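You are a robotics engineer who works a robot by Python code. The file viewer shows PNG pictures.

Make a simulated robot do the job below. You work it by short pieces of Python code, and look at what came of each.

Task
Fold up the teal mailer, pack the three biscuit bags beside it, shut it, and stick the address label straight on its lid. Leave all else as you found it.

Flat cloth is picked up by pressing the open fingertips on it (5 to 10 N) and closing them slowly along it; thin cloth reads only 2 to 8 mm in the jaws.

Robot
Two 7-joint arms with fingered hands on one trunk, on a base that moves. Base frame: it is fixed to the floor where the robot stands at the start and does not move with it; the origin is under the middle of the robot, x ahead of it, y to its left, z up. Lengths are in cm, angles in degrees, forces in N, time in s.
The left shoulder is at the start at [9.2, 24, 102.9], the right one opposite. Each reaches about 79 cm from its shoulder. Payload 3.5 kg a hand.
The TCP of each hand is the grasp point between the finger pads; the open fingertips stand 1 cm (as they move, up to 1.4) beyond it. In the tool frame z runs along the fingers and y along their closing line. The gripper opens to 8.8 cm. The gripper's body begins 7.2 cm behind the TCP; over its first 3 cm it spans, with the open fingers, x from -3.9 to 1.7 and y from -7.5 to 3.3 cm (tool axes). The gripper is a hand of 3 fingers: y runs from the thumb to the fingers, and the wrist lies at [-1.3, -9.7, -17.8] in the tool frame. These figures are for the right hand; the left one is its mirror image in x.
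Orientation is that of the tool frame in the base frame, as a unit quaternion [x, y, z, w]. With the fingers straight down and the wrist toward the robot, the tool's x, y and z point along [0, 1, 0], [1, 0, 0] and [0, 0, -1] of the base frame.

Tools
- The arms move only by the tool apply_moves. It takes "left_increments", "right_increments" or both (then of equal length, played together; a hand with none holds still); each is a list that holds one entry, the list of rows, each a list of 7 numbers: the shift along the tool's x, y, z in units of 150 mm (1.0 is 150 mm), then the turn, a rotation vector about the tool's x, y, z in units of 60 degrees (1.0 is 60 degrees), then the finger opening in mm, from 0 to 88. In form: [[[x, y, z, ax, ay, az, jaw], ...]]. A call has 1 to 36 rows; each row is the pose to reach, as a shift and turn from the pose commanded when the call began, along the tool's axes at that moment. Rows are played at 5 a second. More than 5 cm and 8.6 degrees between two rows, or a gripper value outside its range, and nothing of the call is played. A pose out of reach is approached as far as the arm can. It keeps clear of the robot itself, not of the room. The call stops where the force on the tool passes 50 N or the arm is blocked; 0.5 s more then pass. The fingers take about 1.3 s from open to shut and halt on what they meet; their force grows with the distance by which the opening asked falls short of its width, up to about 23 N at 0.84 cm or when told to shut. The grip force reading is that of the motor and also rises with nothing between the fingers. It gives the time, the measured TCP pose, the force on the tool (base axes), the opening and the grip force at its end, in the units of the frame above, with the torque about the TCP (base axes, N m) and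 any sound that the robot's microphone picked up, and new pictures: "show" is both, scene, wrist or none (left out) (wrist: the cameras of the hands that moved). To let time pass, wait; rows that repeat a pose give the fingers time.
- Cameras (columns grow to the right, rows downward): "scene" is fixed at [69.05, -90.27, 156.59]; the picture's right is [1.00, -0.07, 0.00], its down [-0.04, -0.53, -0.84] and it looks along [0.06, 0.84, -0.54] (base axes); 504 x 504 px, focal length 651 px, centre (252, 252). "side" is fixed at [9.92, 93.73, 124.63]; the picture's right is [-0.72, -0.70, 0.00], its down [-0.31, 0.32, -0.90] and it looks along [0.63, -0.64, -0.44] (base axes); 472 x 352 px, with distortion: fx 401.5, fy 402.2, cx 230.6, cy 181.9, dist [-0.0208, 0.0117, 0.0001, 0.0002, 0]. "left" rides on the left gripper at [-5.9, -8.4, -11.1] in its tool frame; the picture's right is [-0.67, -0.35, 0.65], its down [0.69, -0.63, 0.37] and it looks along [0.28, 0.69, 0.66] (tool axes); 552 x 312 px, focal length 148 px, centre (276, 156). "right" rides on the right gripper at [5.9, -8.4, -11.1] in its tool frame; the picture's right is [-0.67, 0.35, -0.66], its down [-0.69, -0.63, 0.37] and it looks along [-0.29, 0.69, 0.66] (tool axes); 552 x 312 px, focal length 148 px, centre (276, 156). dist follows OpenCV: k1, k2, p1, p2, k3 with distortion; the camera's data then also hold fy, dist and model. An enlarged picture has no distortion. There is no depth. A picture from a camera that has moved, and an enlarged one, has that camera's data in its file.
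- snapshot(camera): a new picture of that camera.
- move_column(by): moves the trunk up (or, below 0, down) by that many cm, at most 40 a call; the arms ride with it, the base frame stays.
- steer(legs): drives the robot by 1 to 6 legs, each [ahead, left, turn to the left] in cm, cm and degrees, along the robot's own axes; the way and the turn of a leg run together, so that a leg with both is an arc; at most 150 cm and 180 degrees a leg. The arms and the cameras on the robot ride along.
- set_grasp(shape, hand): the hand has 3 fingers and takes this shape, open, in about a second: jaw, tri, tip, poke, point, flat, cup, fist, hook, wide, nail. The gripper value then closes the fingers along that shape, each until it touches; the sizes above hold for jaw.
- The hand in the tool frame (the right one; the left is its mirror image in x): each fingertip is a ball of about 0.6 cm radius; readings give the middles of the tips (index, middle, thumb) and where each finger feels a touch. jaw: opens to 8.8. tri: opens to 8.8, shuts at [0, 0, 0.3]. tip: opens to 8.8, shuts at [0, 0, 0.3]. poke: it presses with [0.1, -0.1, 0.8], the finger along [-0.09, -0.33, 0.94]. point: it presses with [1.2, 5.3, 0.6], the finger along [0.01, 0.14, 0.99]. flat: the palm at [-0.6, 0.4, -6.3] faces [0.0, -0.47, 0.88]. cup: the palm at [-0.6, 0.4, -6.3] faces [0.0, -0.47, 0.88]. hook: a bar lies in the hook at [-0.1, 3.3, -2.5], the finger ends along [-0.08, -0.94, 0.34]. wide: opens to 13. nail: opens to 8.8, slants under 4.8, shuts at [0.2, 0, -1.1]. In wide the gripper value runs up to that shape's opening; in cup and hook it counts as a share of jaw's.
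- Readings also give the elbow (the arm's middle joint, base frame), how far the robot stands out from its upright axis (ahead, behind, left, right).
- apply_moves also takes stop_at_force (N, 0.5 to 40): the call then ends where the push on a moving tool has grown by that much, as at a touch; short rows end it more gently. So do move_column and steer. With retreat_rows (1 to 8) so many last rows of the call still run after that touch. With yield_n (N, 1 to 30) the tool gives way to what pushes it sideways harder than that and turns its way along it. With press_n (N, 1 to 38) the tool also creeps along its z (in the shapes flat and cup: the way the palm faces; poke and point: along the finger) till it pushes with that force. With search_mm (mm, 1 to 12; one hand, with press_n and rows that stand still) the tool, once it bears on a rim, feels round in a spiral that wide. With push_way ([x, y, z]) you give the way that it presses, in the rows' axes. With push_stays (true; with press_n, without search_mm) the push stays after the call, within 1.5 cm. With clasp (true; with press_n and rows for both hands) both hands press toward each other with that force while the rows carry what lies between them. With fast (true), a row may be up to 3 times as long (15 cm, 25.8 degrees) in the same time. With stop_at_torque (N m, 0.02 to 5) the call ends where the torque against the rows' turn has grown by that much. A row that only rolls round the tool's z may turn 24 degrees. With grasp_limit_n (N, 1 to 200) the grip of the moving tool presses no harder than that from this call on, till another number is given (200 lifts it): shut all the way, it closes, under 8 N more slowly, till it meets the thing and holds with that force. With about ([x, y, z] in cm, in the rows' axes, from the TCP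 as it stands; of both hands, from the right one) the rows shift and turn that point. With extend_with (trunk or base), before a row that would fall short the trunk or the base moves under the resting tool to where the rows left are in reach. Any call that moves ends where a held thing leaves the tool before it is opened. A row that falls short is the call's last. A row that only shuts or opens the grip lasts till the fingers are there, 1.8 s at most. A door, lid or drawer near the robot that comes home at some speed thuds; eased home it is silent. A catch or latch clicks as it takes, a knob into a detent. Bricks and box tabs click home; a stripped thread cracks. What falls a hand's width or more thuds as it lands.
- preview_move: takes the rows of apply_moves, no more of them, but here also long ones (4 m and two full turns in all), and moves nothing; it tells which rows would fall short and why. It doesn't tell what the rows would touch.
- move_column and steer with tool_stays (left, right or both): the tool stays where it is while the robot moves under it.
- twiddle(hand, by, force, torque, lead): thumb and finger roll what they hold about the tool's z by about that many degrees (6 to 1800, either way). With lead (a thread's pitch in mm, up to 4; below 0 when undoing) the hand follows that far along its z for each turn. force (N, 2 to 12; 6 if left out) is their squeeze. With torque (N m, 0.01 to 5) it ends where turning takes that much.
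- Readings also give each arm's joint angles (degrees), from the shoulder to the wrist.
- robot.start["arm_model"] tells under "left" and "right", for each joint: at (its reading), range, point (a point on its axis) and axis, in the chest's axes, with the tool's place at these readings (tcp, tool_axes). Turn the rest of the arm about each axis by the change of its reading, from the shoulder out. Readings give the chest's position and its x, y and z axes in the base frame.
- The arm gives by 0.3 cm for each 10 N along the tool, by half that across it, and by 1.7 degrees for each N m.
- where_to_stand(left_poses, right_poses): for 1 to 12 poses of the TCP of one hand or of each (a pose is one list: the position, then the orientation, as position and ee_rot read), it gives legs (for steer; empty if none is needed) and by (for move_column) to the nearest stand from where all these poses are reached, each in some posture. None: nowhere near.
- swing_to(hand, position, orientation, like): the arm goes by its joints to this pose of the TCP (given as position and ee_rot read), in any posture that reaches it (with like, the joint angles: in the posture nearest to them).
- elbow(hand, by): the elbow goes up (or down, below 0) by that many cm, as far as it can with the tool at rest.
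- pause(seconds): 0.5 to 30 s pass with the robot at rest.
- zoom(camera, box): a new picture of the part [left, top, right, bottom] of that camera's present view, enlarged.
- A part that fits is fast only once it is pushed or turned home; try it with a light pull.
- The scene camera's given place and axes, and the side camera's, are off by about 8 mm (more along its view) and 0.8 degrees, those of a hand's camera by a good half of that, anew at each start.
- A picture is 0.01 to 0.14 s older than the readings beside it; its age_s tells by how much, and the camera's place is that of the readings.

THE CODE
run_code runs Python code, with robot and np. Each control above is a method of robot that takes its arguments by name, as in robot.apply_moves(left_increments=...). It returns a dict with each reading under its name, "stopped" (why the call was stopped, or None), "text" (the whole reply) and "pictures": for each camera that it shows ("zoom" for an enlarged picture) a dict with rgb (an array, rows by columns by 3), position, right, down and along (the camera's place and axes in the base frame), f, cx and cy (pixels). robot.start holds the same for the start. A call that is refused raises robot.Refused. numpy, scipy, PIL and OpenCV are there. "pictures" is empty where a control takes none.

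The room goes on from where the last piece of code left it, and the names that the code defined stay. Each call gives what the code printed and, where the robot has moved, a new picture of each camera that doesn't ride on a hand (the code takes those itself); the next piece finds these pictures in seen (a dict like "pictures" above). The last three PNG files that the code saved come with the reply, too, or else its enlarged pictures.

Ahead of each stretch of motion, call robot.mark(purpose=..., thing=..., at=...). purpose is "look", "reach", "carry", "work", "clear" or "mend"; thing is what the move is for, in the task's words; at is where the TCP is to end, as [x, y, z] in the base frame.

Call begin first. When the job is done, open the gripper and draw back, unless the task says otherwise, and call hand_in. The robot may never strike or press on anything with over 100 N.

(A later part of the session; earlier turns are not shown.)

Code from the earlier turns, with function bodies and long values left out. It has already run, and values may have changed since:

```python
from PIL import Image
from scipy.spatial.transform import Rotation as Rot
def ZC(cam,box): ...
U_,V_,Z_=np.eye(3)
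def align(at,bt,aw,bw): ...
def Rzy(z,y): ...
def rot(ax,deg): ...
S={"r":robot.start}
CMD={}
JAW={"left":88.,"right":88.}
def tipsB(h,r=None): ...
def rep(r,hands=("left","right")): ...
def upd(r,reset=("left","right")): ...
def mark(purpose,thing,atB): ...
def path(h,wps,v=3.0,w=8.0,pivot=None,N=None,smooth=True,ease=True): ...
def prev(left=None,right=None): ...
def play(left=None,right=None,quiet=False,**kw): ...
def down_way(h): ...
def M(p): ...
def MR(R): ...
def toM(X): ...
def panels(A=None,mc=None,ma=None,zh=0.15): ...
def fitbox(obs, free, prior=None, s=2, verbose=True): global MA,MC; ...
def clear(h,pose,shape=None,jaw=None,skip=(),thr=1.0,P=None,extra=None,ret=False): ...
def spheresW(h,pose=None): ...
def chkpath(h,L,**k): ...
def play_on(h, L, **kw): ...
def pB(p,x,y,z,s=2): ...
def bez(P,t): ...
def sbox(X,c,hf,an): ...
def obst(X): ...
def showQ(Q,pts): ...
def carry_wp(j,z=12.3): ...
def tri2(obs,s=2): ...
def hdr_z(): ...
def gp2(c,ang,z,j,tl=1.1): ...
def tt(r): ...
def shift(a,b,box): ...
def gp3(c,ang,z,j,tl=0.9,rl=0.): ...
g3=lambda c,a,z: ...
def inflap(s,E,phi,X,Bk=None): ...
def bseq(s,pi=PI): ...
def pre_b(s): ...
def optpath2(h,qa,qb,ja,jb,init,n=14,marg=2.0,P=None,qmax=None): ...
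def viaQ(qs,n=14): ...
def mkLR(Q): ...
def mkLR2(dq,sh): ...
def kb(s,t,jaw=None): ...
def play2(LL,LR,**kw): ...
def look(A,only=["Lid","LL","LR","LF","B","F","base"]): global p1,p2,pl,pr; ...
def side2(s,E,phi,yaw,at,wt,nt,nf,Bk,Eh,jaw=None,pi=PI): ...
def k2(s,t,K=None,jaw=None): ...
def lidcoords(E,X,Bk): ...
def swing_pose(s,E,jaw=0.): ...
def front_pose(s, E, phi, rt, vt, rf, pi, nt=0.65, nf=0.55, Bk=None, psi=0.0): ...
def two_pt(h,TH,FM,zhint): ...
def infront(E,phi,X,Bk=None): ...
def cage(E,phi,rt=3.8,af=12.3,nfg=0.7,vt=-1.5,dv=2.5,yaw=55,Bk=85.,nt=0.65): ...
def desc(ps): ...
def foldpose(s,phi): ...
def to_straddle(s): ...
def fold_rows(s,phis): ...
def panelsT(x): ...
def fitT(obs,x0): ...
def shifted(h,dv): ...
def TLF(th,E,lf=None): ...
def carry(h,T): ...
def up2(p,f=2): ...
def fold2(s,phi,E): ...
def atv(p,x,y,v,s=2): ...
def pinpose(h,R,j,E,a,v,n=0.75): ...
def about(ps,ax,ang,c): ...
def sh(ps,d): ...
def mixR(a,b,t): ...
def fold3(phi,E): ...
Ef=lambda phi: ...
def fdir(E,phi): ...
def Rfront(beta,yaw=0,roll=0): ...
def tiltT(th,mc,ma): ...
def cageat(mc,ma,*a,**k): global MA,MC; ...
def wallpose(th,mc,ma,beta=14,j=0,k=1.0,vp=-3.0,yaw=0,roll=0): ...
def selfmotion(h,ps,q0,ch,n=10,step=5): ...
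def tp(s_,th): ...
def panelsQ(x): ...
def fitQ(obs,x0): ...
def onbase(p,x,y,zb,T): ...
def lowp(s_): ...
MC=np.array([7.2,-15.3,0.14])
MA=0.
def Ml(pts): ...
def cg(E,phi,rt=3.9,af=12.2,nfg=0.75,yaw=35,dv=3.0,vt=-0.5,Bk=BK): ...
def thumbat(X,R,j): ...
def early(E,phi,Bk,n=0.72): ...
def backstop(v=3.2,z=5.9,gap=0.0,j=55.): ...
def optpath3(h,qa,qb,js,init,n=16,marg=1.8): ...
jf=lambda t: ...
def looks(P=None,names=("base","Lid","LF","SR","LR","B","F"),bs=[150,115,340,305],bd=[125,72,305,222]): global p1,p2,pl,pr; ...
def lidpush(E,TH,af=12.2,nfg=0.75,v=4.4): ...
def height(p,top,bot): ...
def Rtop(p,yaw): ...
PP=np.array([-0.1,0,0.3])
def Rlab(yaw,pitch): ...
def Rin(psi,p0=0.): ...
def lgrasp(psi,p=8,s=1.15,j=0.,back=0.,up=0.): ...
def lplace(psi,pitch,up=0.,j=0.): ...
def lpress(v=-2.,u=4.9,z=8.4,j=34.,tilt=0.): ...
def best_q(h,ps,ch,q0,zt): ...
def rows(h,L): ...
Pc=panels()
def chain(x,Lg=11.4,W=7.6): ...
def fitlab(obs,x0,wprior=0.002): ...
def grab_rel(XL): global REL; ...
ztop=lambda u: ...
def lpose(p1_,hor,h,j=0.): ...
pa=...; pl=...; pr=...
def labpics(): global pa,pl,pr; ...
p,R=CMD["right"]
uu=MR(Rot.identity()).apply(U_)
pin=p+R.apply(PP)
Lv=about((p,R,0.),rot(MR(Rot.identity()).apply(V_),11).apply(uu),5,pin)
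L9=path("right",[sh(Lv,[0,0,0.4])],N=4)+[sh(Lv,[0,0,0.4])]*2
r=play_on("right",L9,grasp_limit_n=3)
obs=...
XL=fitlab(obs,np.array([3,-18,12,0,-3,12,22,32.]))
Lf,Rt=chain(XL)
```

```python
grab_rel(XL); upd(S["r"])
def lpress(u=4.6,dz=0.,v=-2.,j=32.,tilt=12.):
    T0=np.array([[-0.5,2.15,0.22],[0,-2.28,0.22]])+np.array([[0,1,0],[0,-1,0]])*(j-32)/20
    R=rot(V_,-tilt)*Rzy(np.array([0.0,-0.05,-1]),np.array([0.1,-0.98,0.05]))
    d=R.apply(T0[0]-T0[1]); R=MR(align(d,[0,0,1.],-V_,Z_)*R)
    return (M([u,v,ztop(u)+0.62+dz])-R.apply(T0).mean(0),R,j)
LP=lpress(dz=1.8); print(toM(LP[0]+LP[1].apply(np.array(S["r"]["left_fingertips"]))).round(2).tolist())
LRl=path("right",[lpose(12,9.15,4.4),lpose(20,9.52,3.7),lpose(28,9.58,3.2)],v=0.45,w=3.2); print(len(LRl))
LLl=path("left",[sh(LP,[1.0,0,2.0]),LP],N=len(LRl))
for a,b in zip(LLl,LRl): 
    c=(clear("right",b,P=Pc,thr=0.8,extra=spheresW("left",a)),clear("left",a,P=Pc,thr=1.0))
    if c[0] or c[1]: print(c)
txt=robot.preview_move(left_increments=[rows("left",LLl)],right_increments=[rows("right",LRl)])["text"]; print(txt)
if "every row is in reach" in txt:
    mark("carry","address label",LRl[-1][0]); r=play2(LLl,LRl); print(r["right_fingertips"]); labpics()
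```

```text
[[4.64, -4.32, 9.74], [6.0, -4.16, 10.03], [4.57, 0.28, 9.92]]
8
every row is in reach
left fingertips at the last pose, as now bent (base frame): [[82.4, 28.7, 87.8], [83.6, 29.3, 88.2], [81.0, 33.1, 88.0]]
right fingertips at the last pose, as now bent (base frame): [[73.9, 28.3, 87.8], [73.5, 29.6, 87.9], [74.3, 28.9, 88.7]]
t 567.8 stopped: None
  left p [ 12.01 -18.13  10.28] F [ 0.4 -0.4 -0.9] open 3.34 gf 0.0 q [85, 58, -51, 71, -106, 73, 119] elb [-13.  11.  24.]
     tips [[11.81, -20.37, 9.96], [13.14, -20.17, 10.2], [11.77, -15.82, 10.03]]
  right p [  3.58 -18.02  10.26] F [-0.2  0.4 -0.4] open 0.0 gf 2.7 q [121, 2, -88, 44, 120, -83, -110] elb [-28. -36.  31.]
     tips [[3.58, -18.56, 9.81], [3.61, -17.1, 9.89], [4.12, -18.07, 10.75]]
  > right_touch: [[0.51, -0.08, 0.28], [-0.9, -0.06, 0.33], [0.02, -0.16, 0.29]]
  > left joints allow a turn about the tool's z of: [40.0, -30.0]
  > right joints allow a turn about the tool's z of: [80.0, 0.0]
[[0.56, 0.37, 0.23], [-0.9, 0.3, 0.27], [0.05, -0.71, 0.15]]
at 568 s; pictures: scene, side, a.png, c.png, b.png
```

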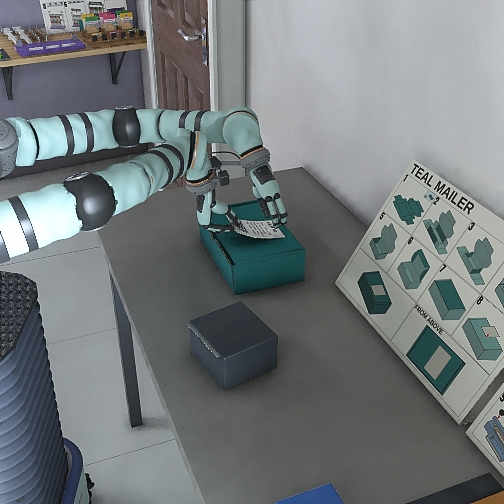

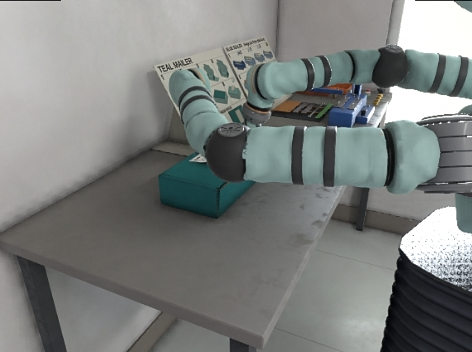

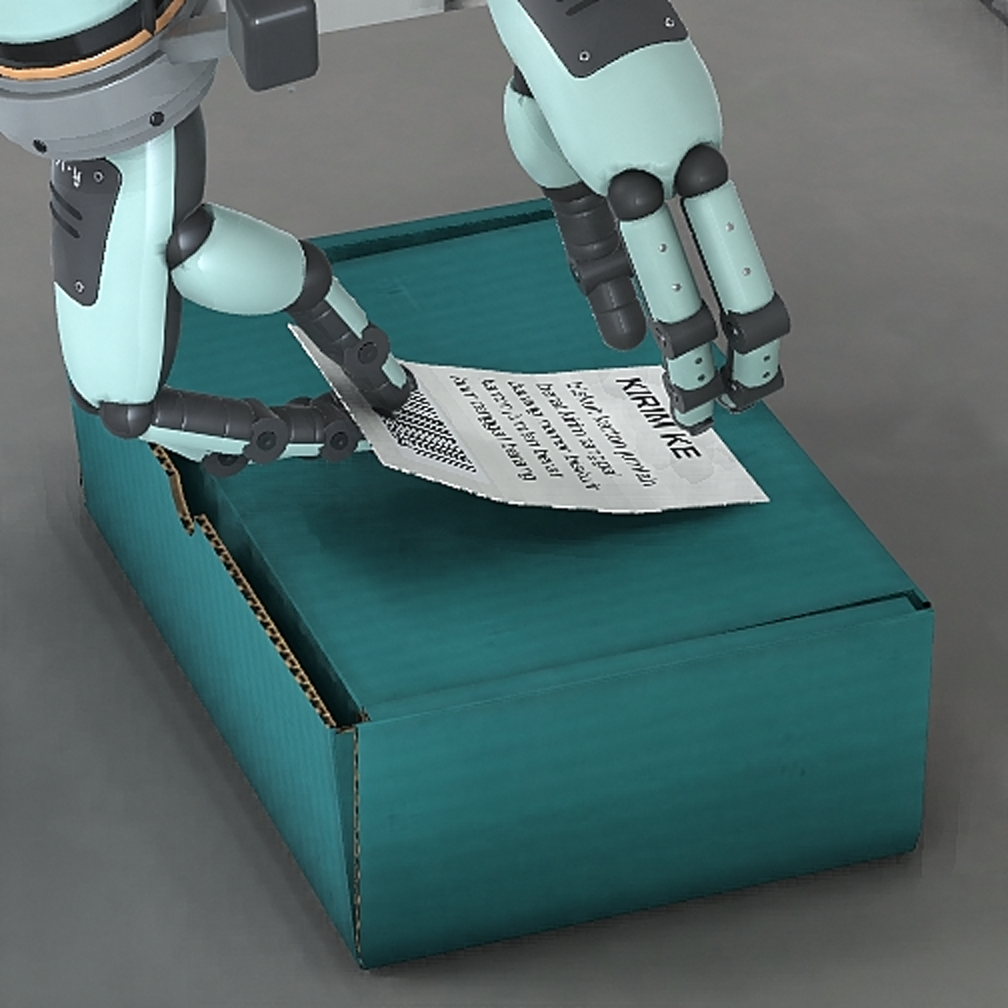

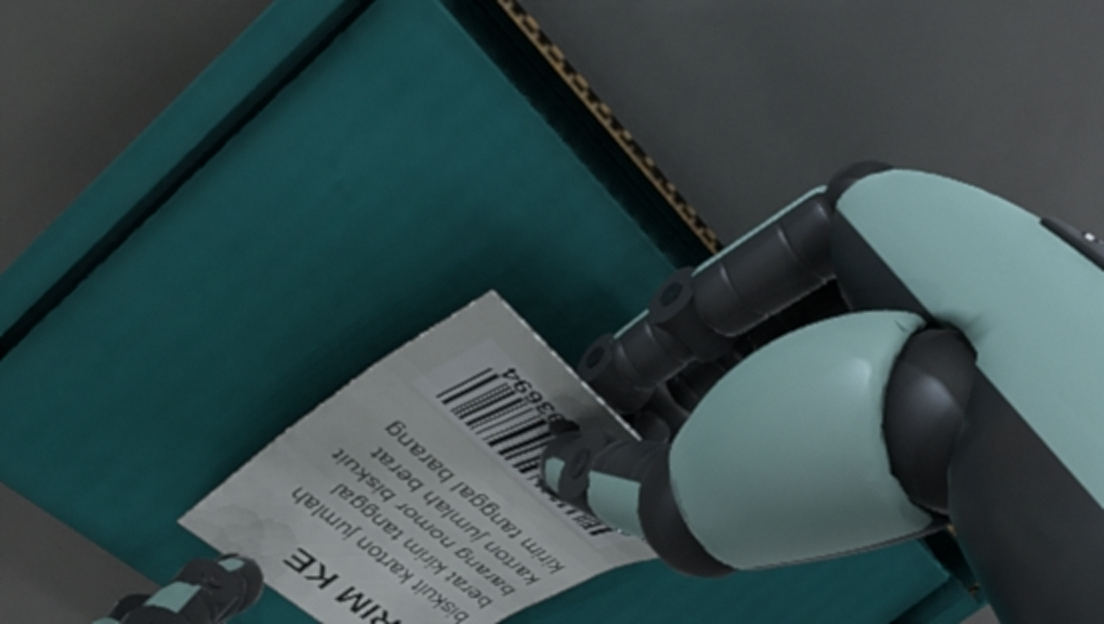

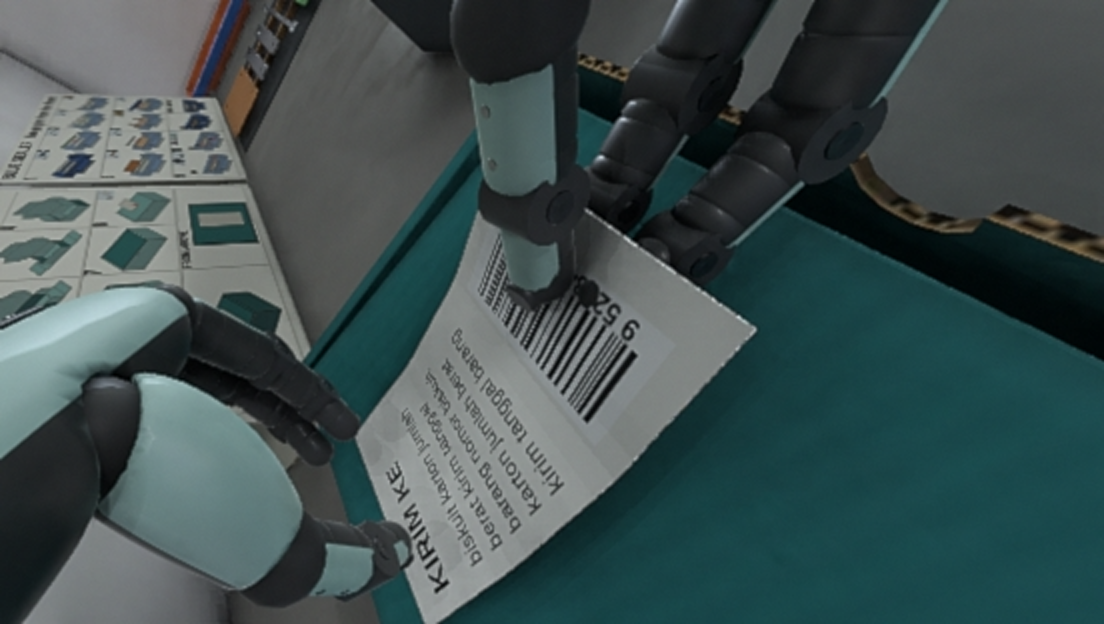

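```python
obs=[(pa,383,465,"R",0),(pa,490,499,"R",1),(pa,770,501,"R",3),(pa,288,324,"L",0),(pa,408,362,"L",1),
(pr,493,290,"R",0),(pr,177,522,"R",3),(pl,757,328,"L",0),(pl,428,625,"L",3),(pl,600,497,"L",1)]
XL=fitlab(obs,np.array([2.5,-18,11,0,0,28,20,6.])); Lf,Rt=chain(XL); print(toM(Lf).round(2).tolist(),toM(Rt).round(2).tolist(),MA)
```

```text
[  2.46 -17.8   11.11  -0.44   0.26  28.18  18.07   4.34] [0.11 0.41 0.09 0.07 0.07 0.3  0.18 0.22 0.12 0.36]
[[-4.77, 1.82, 11.12], [-1.42, 1.8, 9.33], [2.19, 1.78, 8.15], [5.98, 1.75, 7.86]] [[-4.83, -5.78, 11.09], [-1.48, -5.8, 9.3], [2.13, -5.82, 8.12], [5.92, -5.85, 7.83]] 0.026559722047428767
at 568 s; pictures: none, as the robot has not moved
```

```python
LPd=lpress(u=4.3,dz=0.15)
mark("work","address label",LPd[0])
r=play(left=path("left",[LPd],v=0.6),stop_at_force=5,quiet=True); print(r["stopped"])
r=play(left=[CMD["left"]+(JAW["left"],)]*6,press_n=8,push_way=down_way("left"),push_stays=True)
p,R=CMD["right"]; uu=MR(Rot.identity()).apply(U_)
REST=(p-13*uu+[0,-9,7],rot(V_,-14)*R,70.)
ws=[(p+[0,0,0.3],R,10.),(p-2.6*uu+[0,0,0.55],R,14.),(p-5.5*uu+[0,-1,2.6],rot(V_,-4)*R,30.),REST]
JAW["right"]=10.; LRo=[ws[0]]; CM=CMD["right"]; CMD["right"]=ws[0][:2]; LRo+=path("right",ws[1:2],v=0.9)
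CMD["right"]=ws[1][:2]; JAW["right"]=14.; LRo2=path("right",ws[2:],v=2.5); CMD["right"]=CM; JAW["right"]=0.
chkpath("right",LRo+LRo2,P=Pc,thr=0.7); prev(right=LRo+LRo2)
labpics()
```

```text
None
t 570.7 stopped: None
  left p [ 11.52 -18.1    8.64] F [-0.5  0.9  7.7] open 3.09 gf 0.0 q [83, 57, -51, 72, -106, 71, 120] elb [-12.  12.  23.]
     tips [[11.32, -20.34, 8.31], [12.65, -20.14, 8.55], [11.38, -15.76, 8.34]]
  > left_mean force: [-0.95, 0.31, 7.84]
  > left_still pressing with: 8
  > left_touch: [[-0.92, 2.3, 1.01], -, [-0.26, -2.61, 1.05]]
  > right_mean force: [1.02, 0.67, -0.51]
  > right_touch: [[0.46, -0.18, 0.29], [-0.88, -0.14, 0.33], [0.01, -0.19, 0.35]]
  > left joints allow a turn about the tool's z of: [40.0, -30.0]
every row is in reach
right fingertips at the last pose, as now bent (base frame): [[64.2, 15.9, 94.8], [63.8, 17.2, 94.9], [64.3, 16.4, 95.8]]
at 571 s; pictures: scene, side, a.png, c.png, b.png
```

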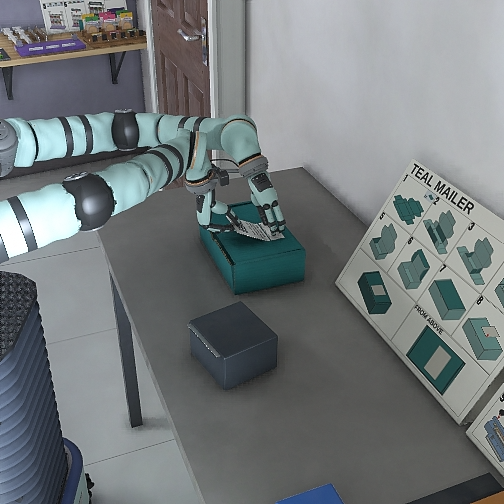

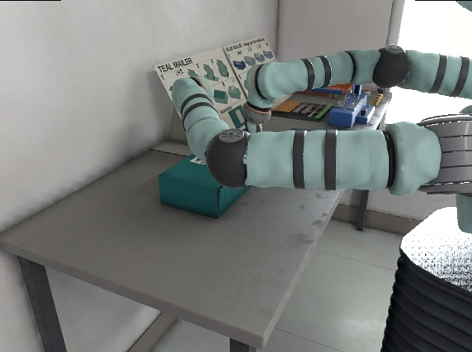

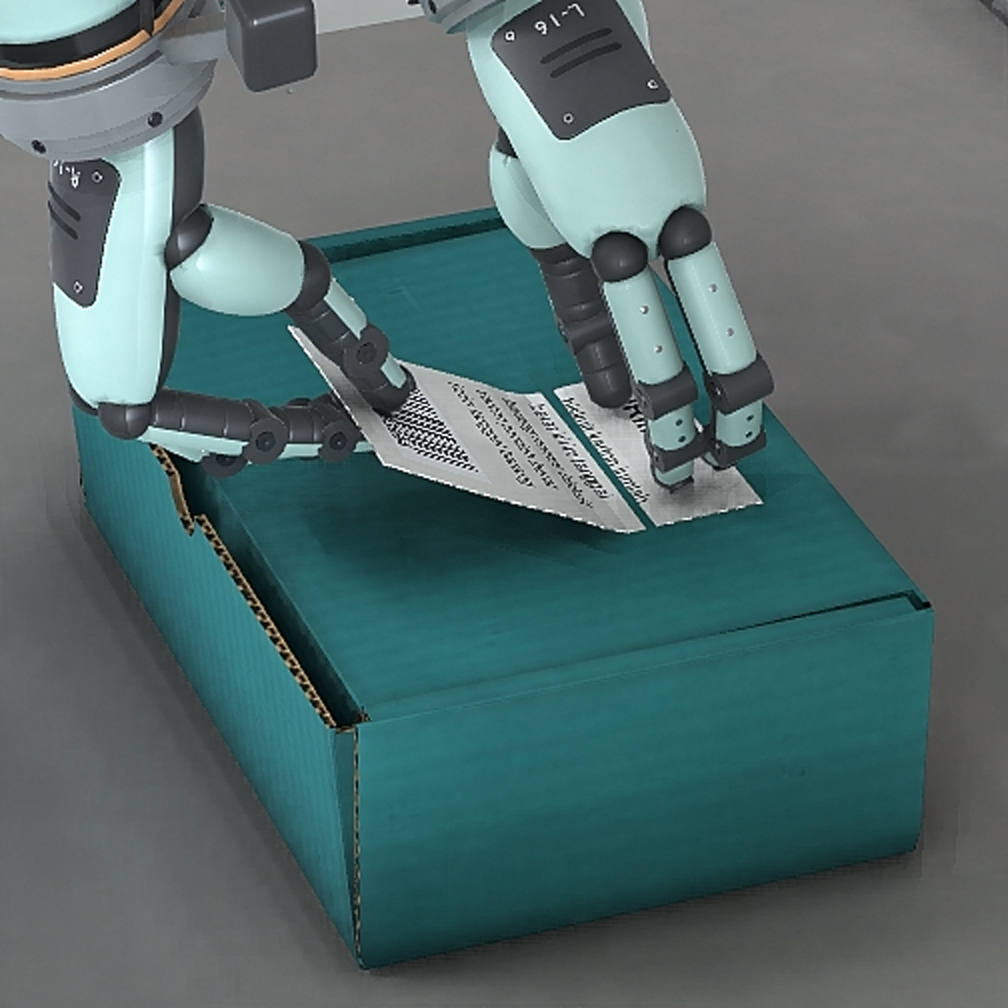

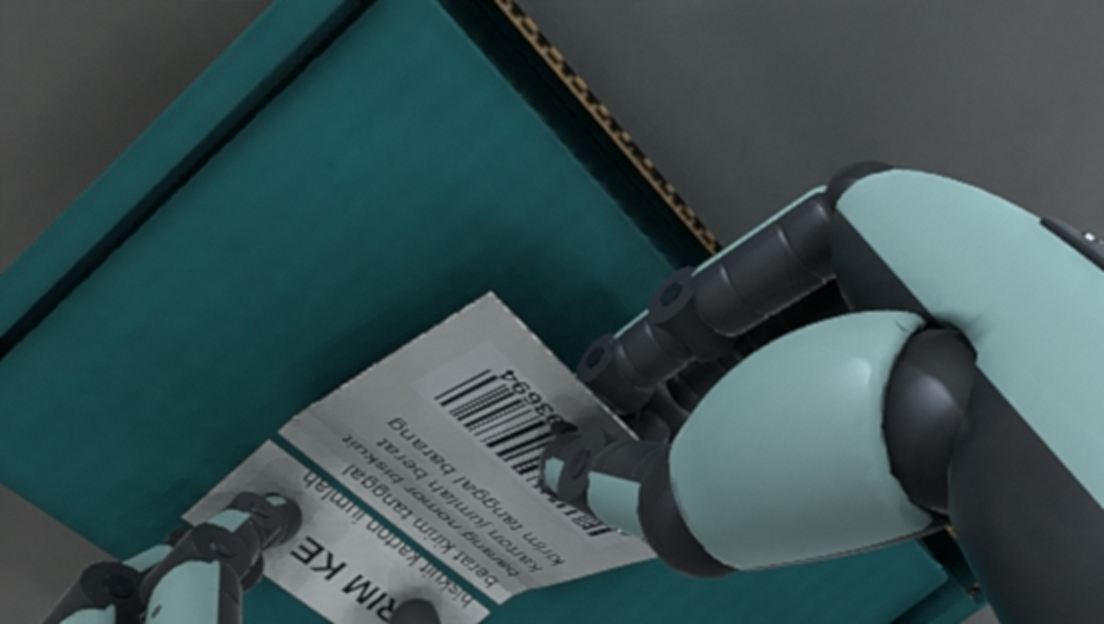

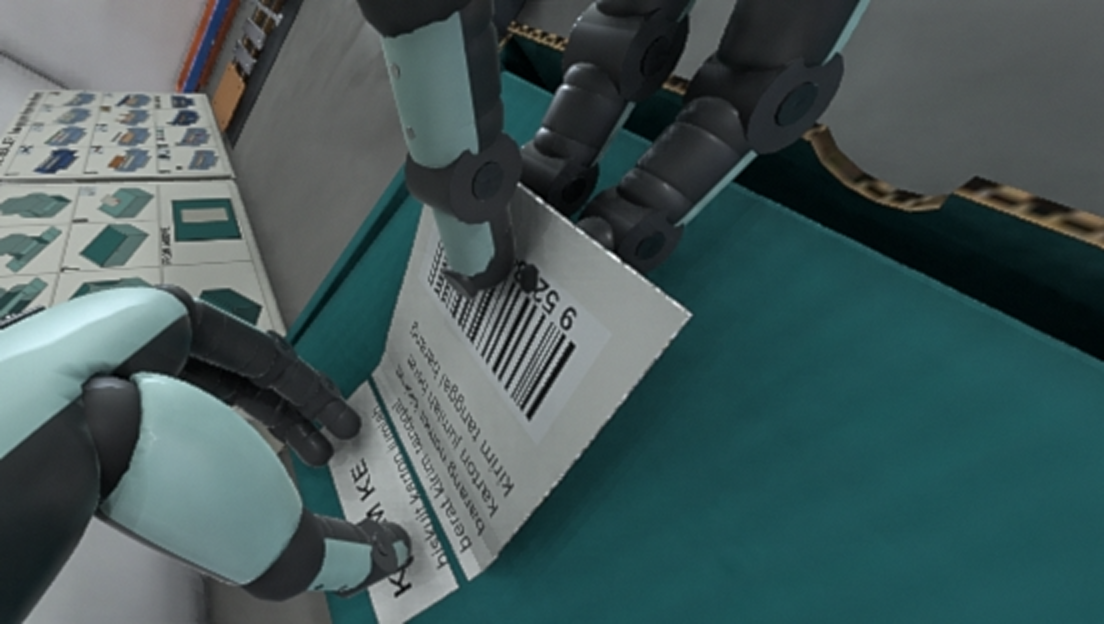

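```python
mark("clear","address label",REST[0])
r=play_on("right",LRo+LRo2); rep(r)
pa=ZC("scene",[190,175,315,300]); pl=ZC("left",[230,30,490,280]); Image.fromarray(up2(pa)).save("a.png"); Image.fromarray(up2(pl)).save("b.png")
```

```text
t 574.5 stopped: None
  left p [ 11.53 -18.11   8.64] F [-1.6  0.9  7.5] open 3.28 gf 0.1 q [83, 58, -51, 72, -106, 71, 120] elb [-13.  12.  23.]
     tips [[11.34, -20.36, 8.32], [12.66, -20.15, 8.56], [11.46, -15.74, 8.35]]
  right p [ -9.52 -27.1   17.14] F [-0.1  0.4 -0.9] open 6.83 gf 0.1 q [131, 40, -93, 112, 100, -74, -74] elb [-34. -52.  41.]
     tips [[-10.71, -27.56, 13.19], [-10.74, -26.05, 13.14], [-7.8, -27.15, 21.04]]
  > left_still pressing with: 8
  > left_touch: [[-0.71, 2.28, 1.02], -, [-0.26, -2.72, 1.02]]
  > right joints allow a turn about the tool's z of: [170.0, -90.0]
at 575 s; pictures: scene, side, a.png, b.png
```

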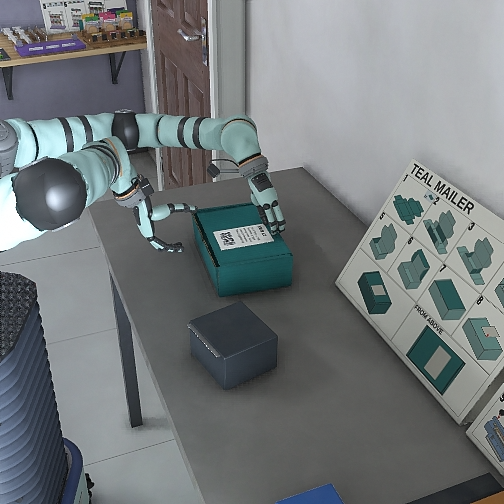

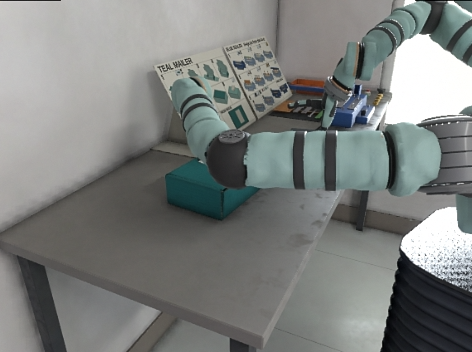

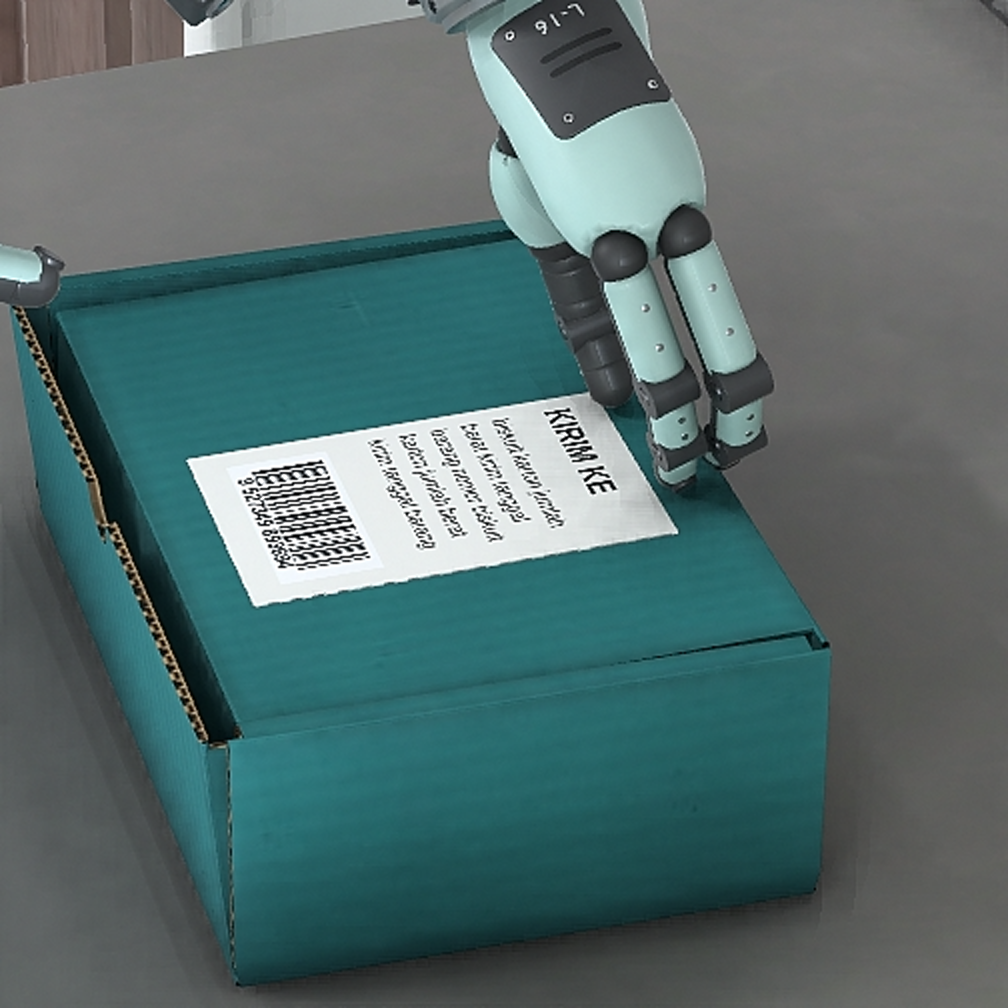

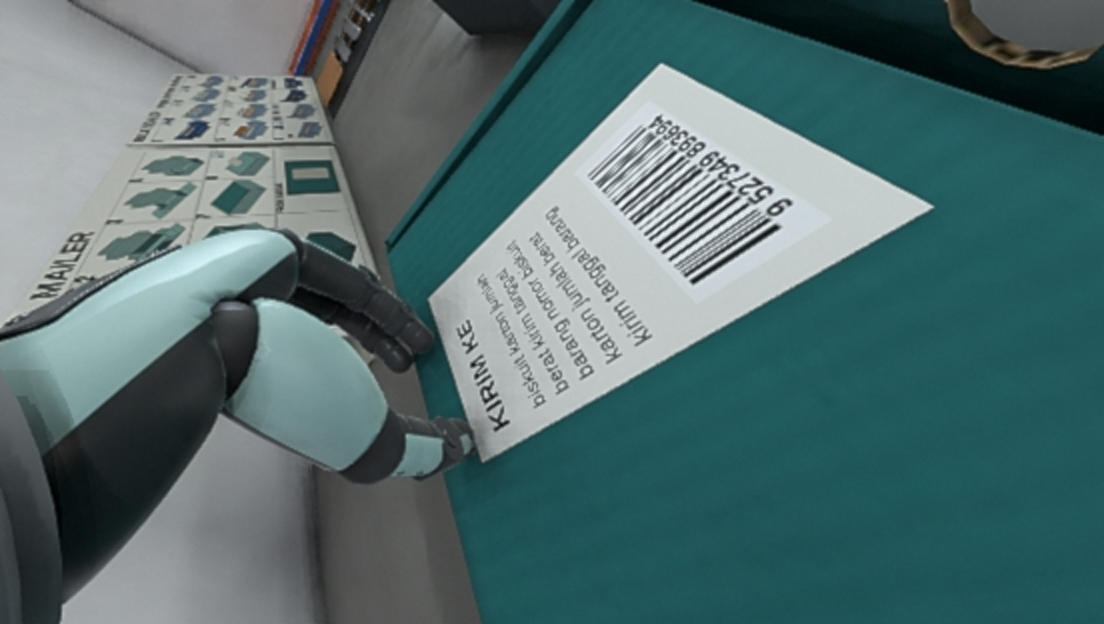

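```python
p1=ZC("scene",[180,185,305,305]); p2=ZC("side",[150,135,275,230]); pr=ZC("right",[100,120,400,312])
Image.fromarray(up2(p1)).save("a.png"); Image.fromarray(up2(p2)).save("b.png"); Image.fromarray(up2(pr)).save("c.png")
MC[2]=0.14; MC[0]-=2.3
obs=[(pa,236,987,"SR",-7.75,-12),(pa,819,889,"SR",7.75,-12),(pa,831,651,"SR",7.75,-19.3),(pa,230,744,"SR",-7.75,-19.3),(pa,58,314,"Lid",29.75,10.9),(pa,14,308,"F",-14.9,11.7),(pa,203,742,"F",-14.9,-11.7),(pa,812,631,"Lid",14.85,-10.9),(pl,386,243,"SR",7.75,-19.3)]
fitbox(obs,["u","v","a","B","Lid","F"]); MC[2]=0
for nm_,o in (("nearR",[(pa,253,607),(pl,662,63)]),("nearL",[(pa,187,458),(pl,935,207)]),("farR",[(pa,679,533),(pl,428,298)]),("farL",[(pa,588,393),(pl,482,462)])):
    X,e=tri2(o); print(nm_,toM(X).round(2),e,toM(pB(pa,*o[0][1:],7.5)).round(2))
print(S["r"]["text"][-200:])
```

```text
{'u': np.float64(5.04), 'v': np.float64(-16.25), 'a': np.float64(-4.51), 'B': np.float64(89.59), 'Lid': np.float64(91.47), 'F': np.float64(84.04)} res cm [0.03 0.07 0.06 0.04 0.04 0.32 0.05 0.07 0.12]
nearR [-5.61 -5.68  7.38] [0.04, 0.04] [-5.69 -5.86  7.5 ]
nearL [-5.57  1.98  7.41] [0.01, 0.01] [-5.61  1.83  7.5 ]
farR [ 5.81 -5.69  7.8 ] [0.1, 0.1] [ 5.85 -5.32  7.5 ]
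farL [5.71 1.96 7.83] [0.17, 0.17] [5.69 2.31 7.5 ]
 heading: [10.89, 13.53, -3.2]
stands out: [72.7, 25.7, 48.1, 32.2]
chest position: [16.97, 13.35, 103.85]
chest axes: [[0.957, -0.0559, -0.2845], [0.0581, 0.9983, -0.0007], [0.2841, -0.0159, 0.9587]]
at 575 s; pictures: a.png, b.png, c.png
```

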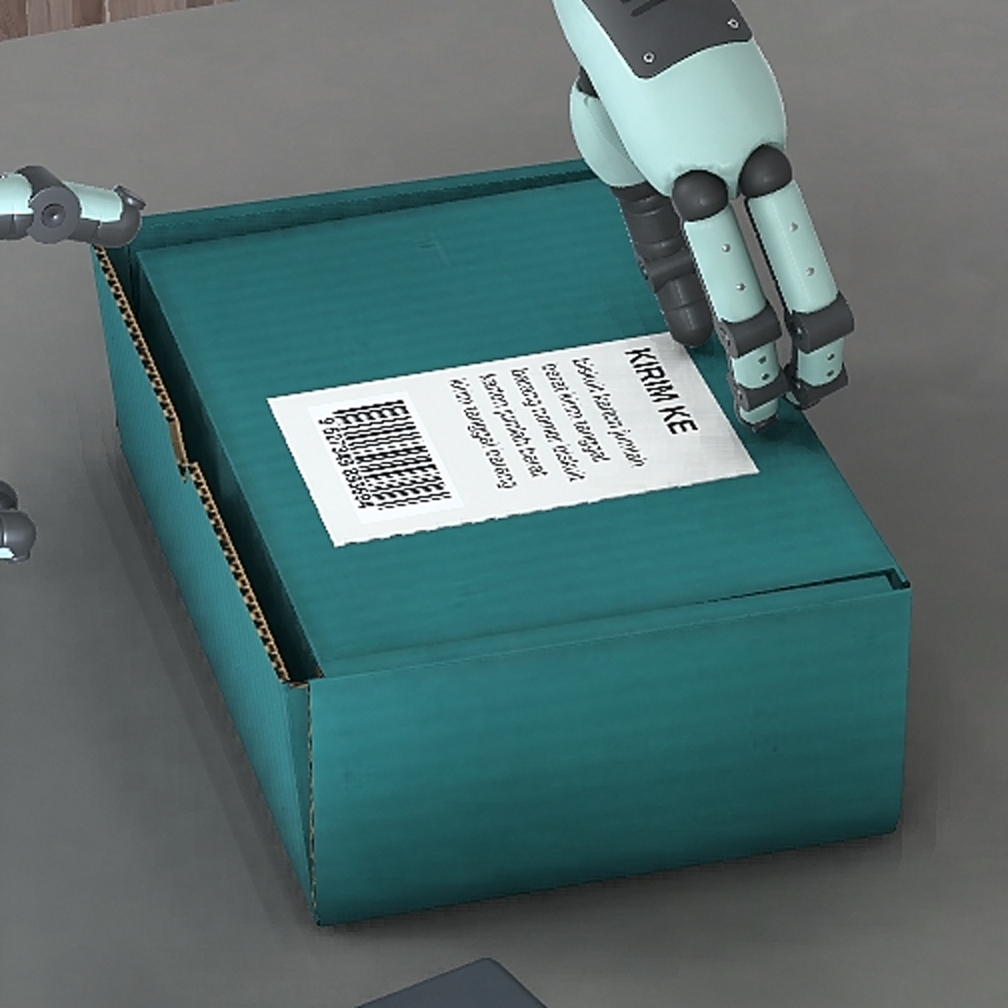

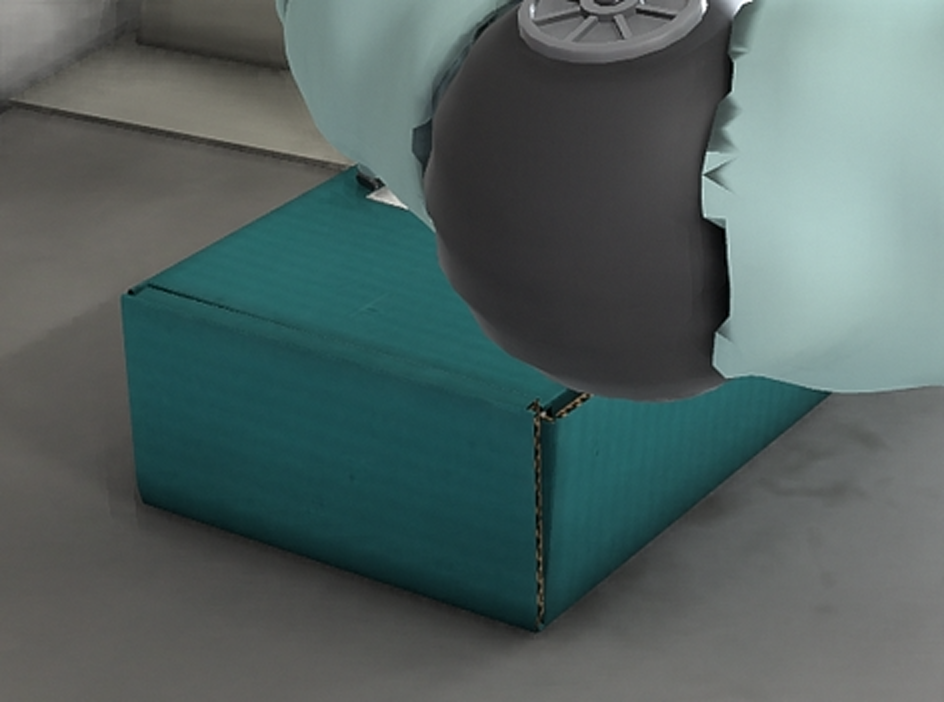

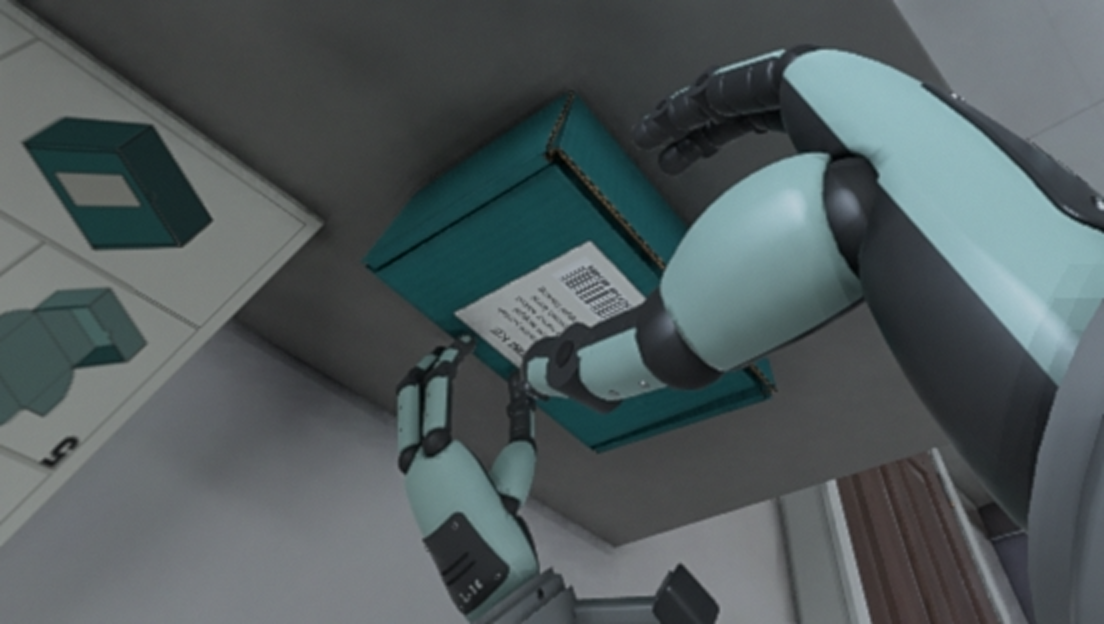

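```python
upd(S["r"]); Pc=panels(); JAW["left"]=32.
def dab(u,first=False):
    cur=CMD["left"]; tgt=lpress(u=u,v=-1.85,dz=0.45); mid=lpress(u=u+0.8,v=-1.85,dz=1.5)
    L=path("left",[(cur[0]+[-0.2,0,1.3],cur[1],32.),mid,tgt],v=1.6)
    mark("work","address label",lpress(u=u,v=-1.85,dz=0.2)[0])
    r=play(left=L,quiet=True)
    if r["stopped"]: rep(r); return r
    r=play(left=[CMD["left"]+(32.,)]*8,press_n=9,push_way=down_way("left"),quiet=True); rep(r,("left",)); print(toM(tipsB("left")).round(2).tolist()); return r
r=dab(0.0)
if not r["stopped"]: r=dab(-3.9)
pa=ZC("scene",[180,175,305,300]); pl=ZC("left",[230,30,490,280]); Image.fromarray(up2(pa)).save("a.png"); Image.fromarray(up2(pl)).save("b.png")
```

```text
t 578.4 stopped: None
  left p [  5.03 -17.92   8.5 ] F [1.3 0.5 9.7] open 3.25 gf 0.1 q [77, 64, -49, 91, -107, 69, 128] elb [-14.  16.  23.]
     tips [[4.67, -20.14, 8.17], [6.0, -20.04, 8.42], [5.03, -15.61, 8.25]]
  > left_mean force: [1.08, 0.62, 8.41]
  > left_touch: [[-0.85, 2.25, 0.93], -, [-0.26, -2.57, 0.98]]
  > right_mean force: [0.04, -0.01, 0.19]
  > left joints allow a turn about the tool's z of: [210.0, -40.0]
[[-0.07, -3.91, 8.17], [1.25, -3.71, 8.42], [-0.06, 0.63, 8.25]]
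t 581.8 stopped: None
  left p [  1.1  -17.9    8.23] F [ 1.8 -0.4  9.8] open 3.13 gf 0.1 q [74, 68, -48, 102, -110, 68, 137] elb [-15.  17.  23.]
     tips [[0.73, -20.11, 7.74], [2.07, -20.02, 8.15], [1.07, -15.59, 7.84]]
  > left_mean force: [0.89, 0.14, 8.89]
  > left_touch: [[-0.85, 2.4, 0.99], -, [-0.3, -2.66, 0.97]]
  > right_mean force: [0.24, 0.01, 0.02]
  > left joints allow a turn about the tool's z of: [180.0, -40.0]
[[-3.99, -4.19, 7.74], [-2.66, -3.99, 8.15], [-4.01, 0.35, 7.84]]
at 582 s; pictures: scene, side, a.png, b.png
```

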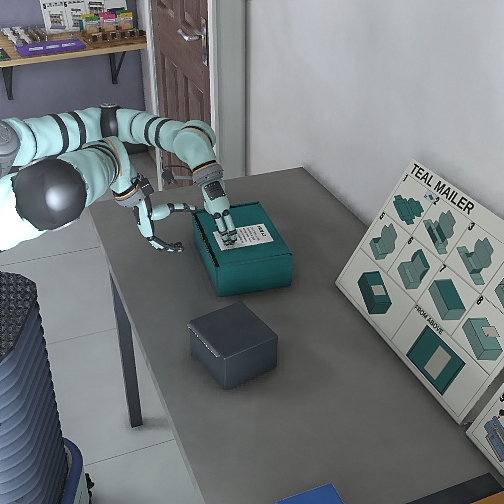

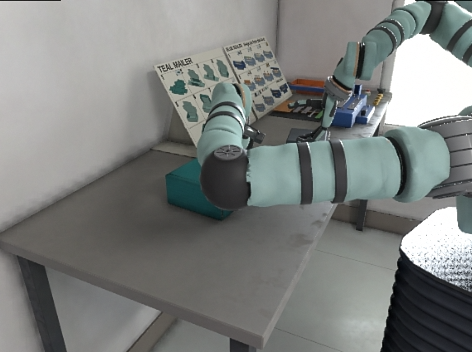

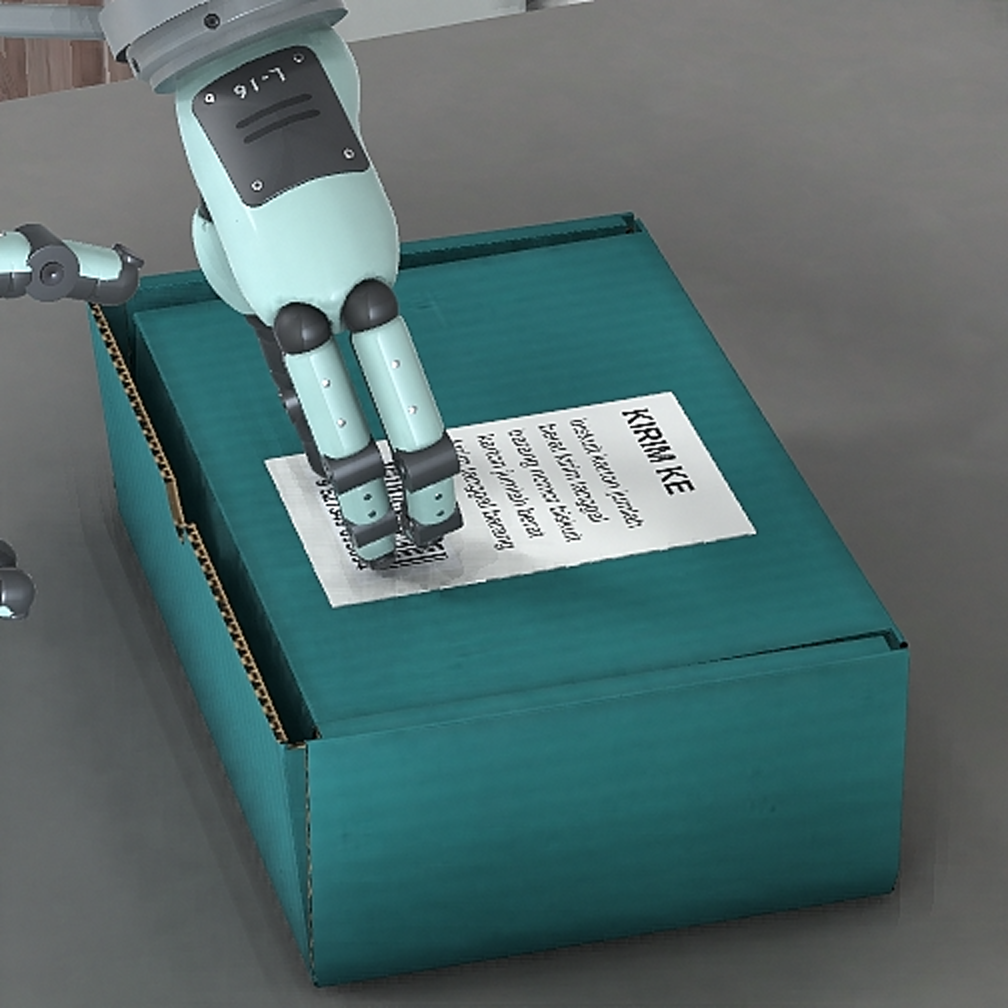

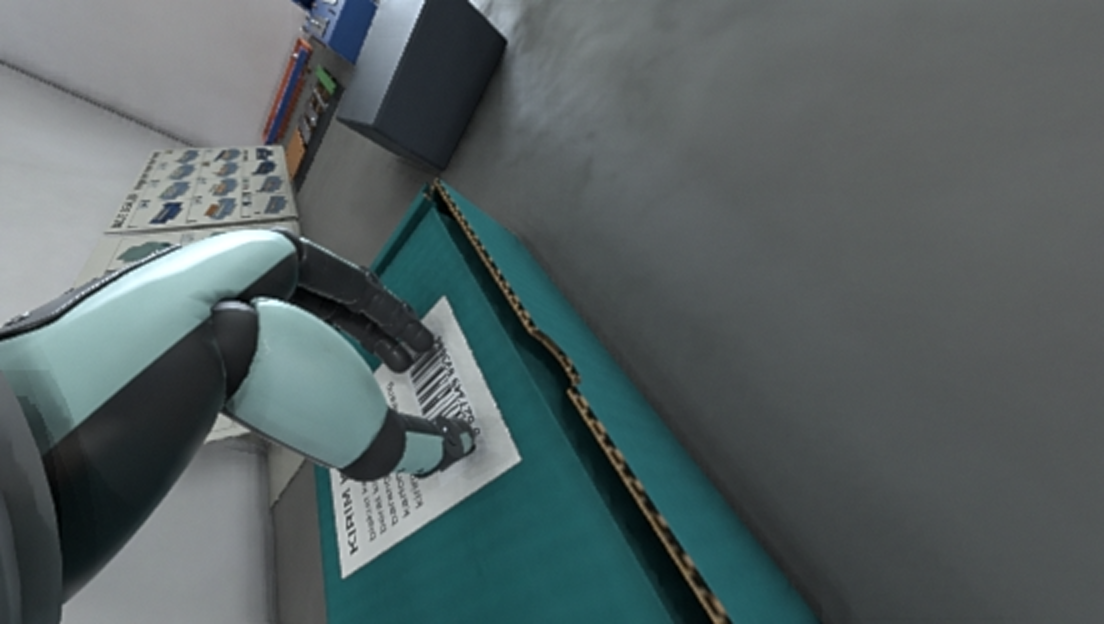

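```python
cur=CMD["left"]
LE=path("left",[(cur[0]+[0,0,3.0],cur[1],36.),(cur[0]+[-3,9,9.5],rot(Z_,10)*cur[1],55.),(cur[0]+[-9,24,12],rot(Z_,25)*cur[1],72.)],v=2.8)
chkpath("left",LE[1:],P=Pc,thr=1.0,extra=spheresW("right")); txt=robot.preview_move(left_increments=[rows("left",LE)])["text"]; print(txt)
if "every row is in reach" in txt:
    mark("clear","mailer",LE[-1][0]); r=play_on("left",LE); rep(r)
    r=robot.pause(seconds=4); upd(r,()); rep(r,())
p1=ZC("scene",[180,185,305,305]); p2=ZC("side",[150,135,280,232]); pr=ZC("right",[170,140,340,250])
Image.fromarray(up2(p1)).save("a.png"); Image.fromarray(up2(p2)).save("b.png"); Image.fromarray(up2(pr)).save("c.png")
```

```text
every row is in reach
left fingertips at the last pose, as now bent (base frame): [[57.3, 46.7, 97.5], [58.3, 47.6, 97.9], [54.6, 50.3, 97.6]]
t 584.8 stopped: None
  left p [-7.74  6.05 20.08] F [0.2 0.2 0.4] open 7.32 gf 0.1 q [67, 134, -50, 127, -59, 45, 132] elb [-39.  30.  42.]
     tips [[-6.27, 2.04, 19.71], [-5.0, 2.61, 20.12], [-9.59, 9.92, 19.63]]
  right p [ -9.49 -27.03  17.19] F [-0.2 -0.6  0.4] open 6.83 gf 0.0 q [131, 40, -93, 111, 100, -74, -74] elb [-34. -52.  41.]
     tips [[-10.68, -27.5, 13.24], [-10.71, -25.99, 13.19], [-7.77, -27.08, 21.09]]
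  > left joints allow a turn about the tool's z of: [270.0, -20.0]
t 588.8 stopped: None
  > left_mean force: [0.05, 0.09, -0.05]
  > right_mean force: [-0.07, -0.06, -0.11]
at 589 s; pictures: scene, side, a.png, b.png, c.png
```

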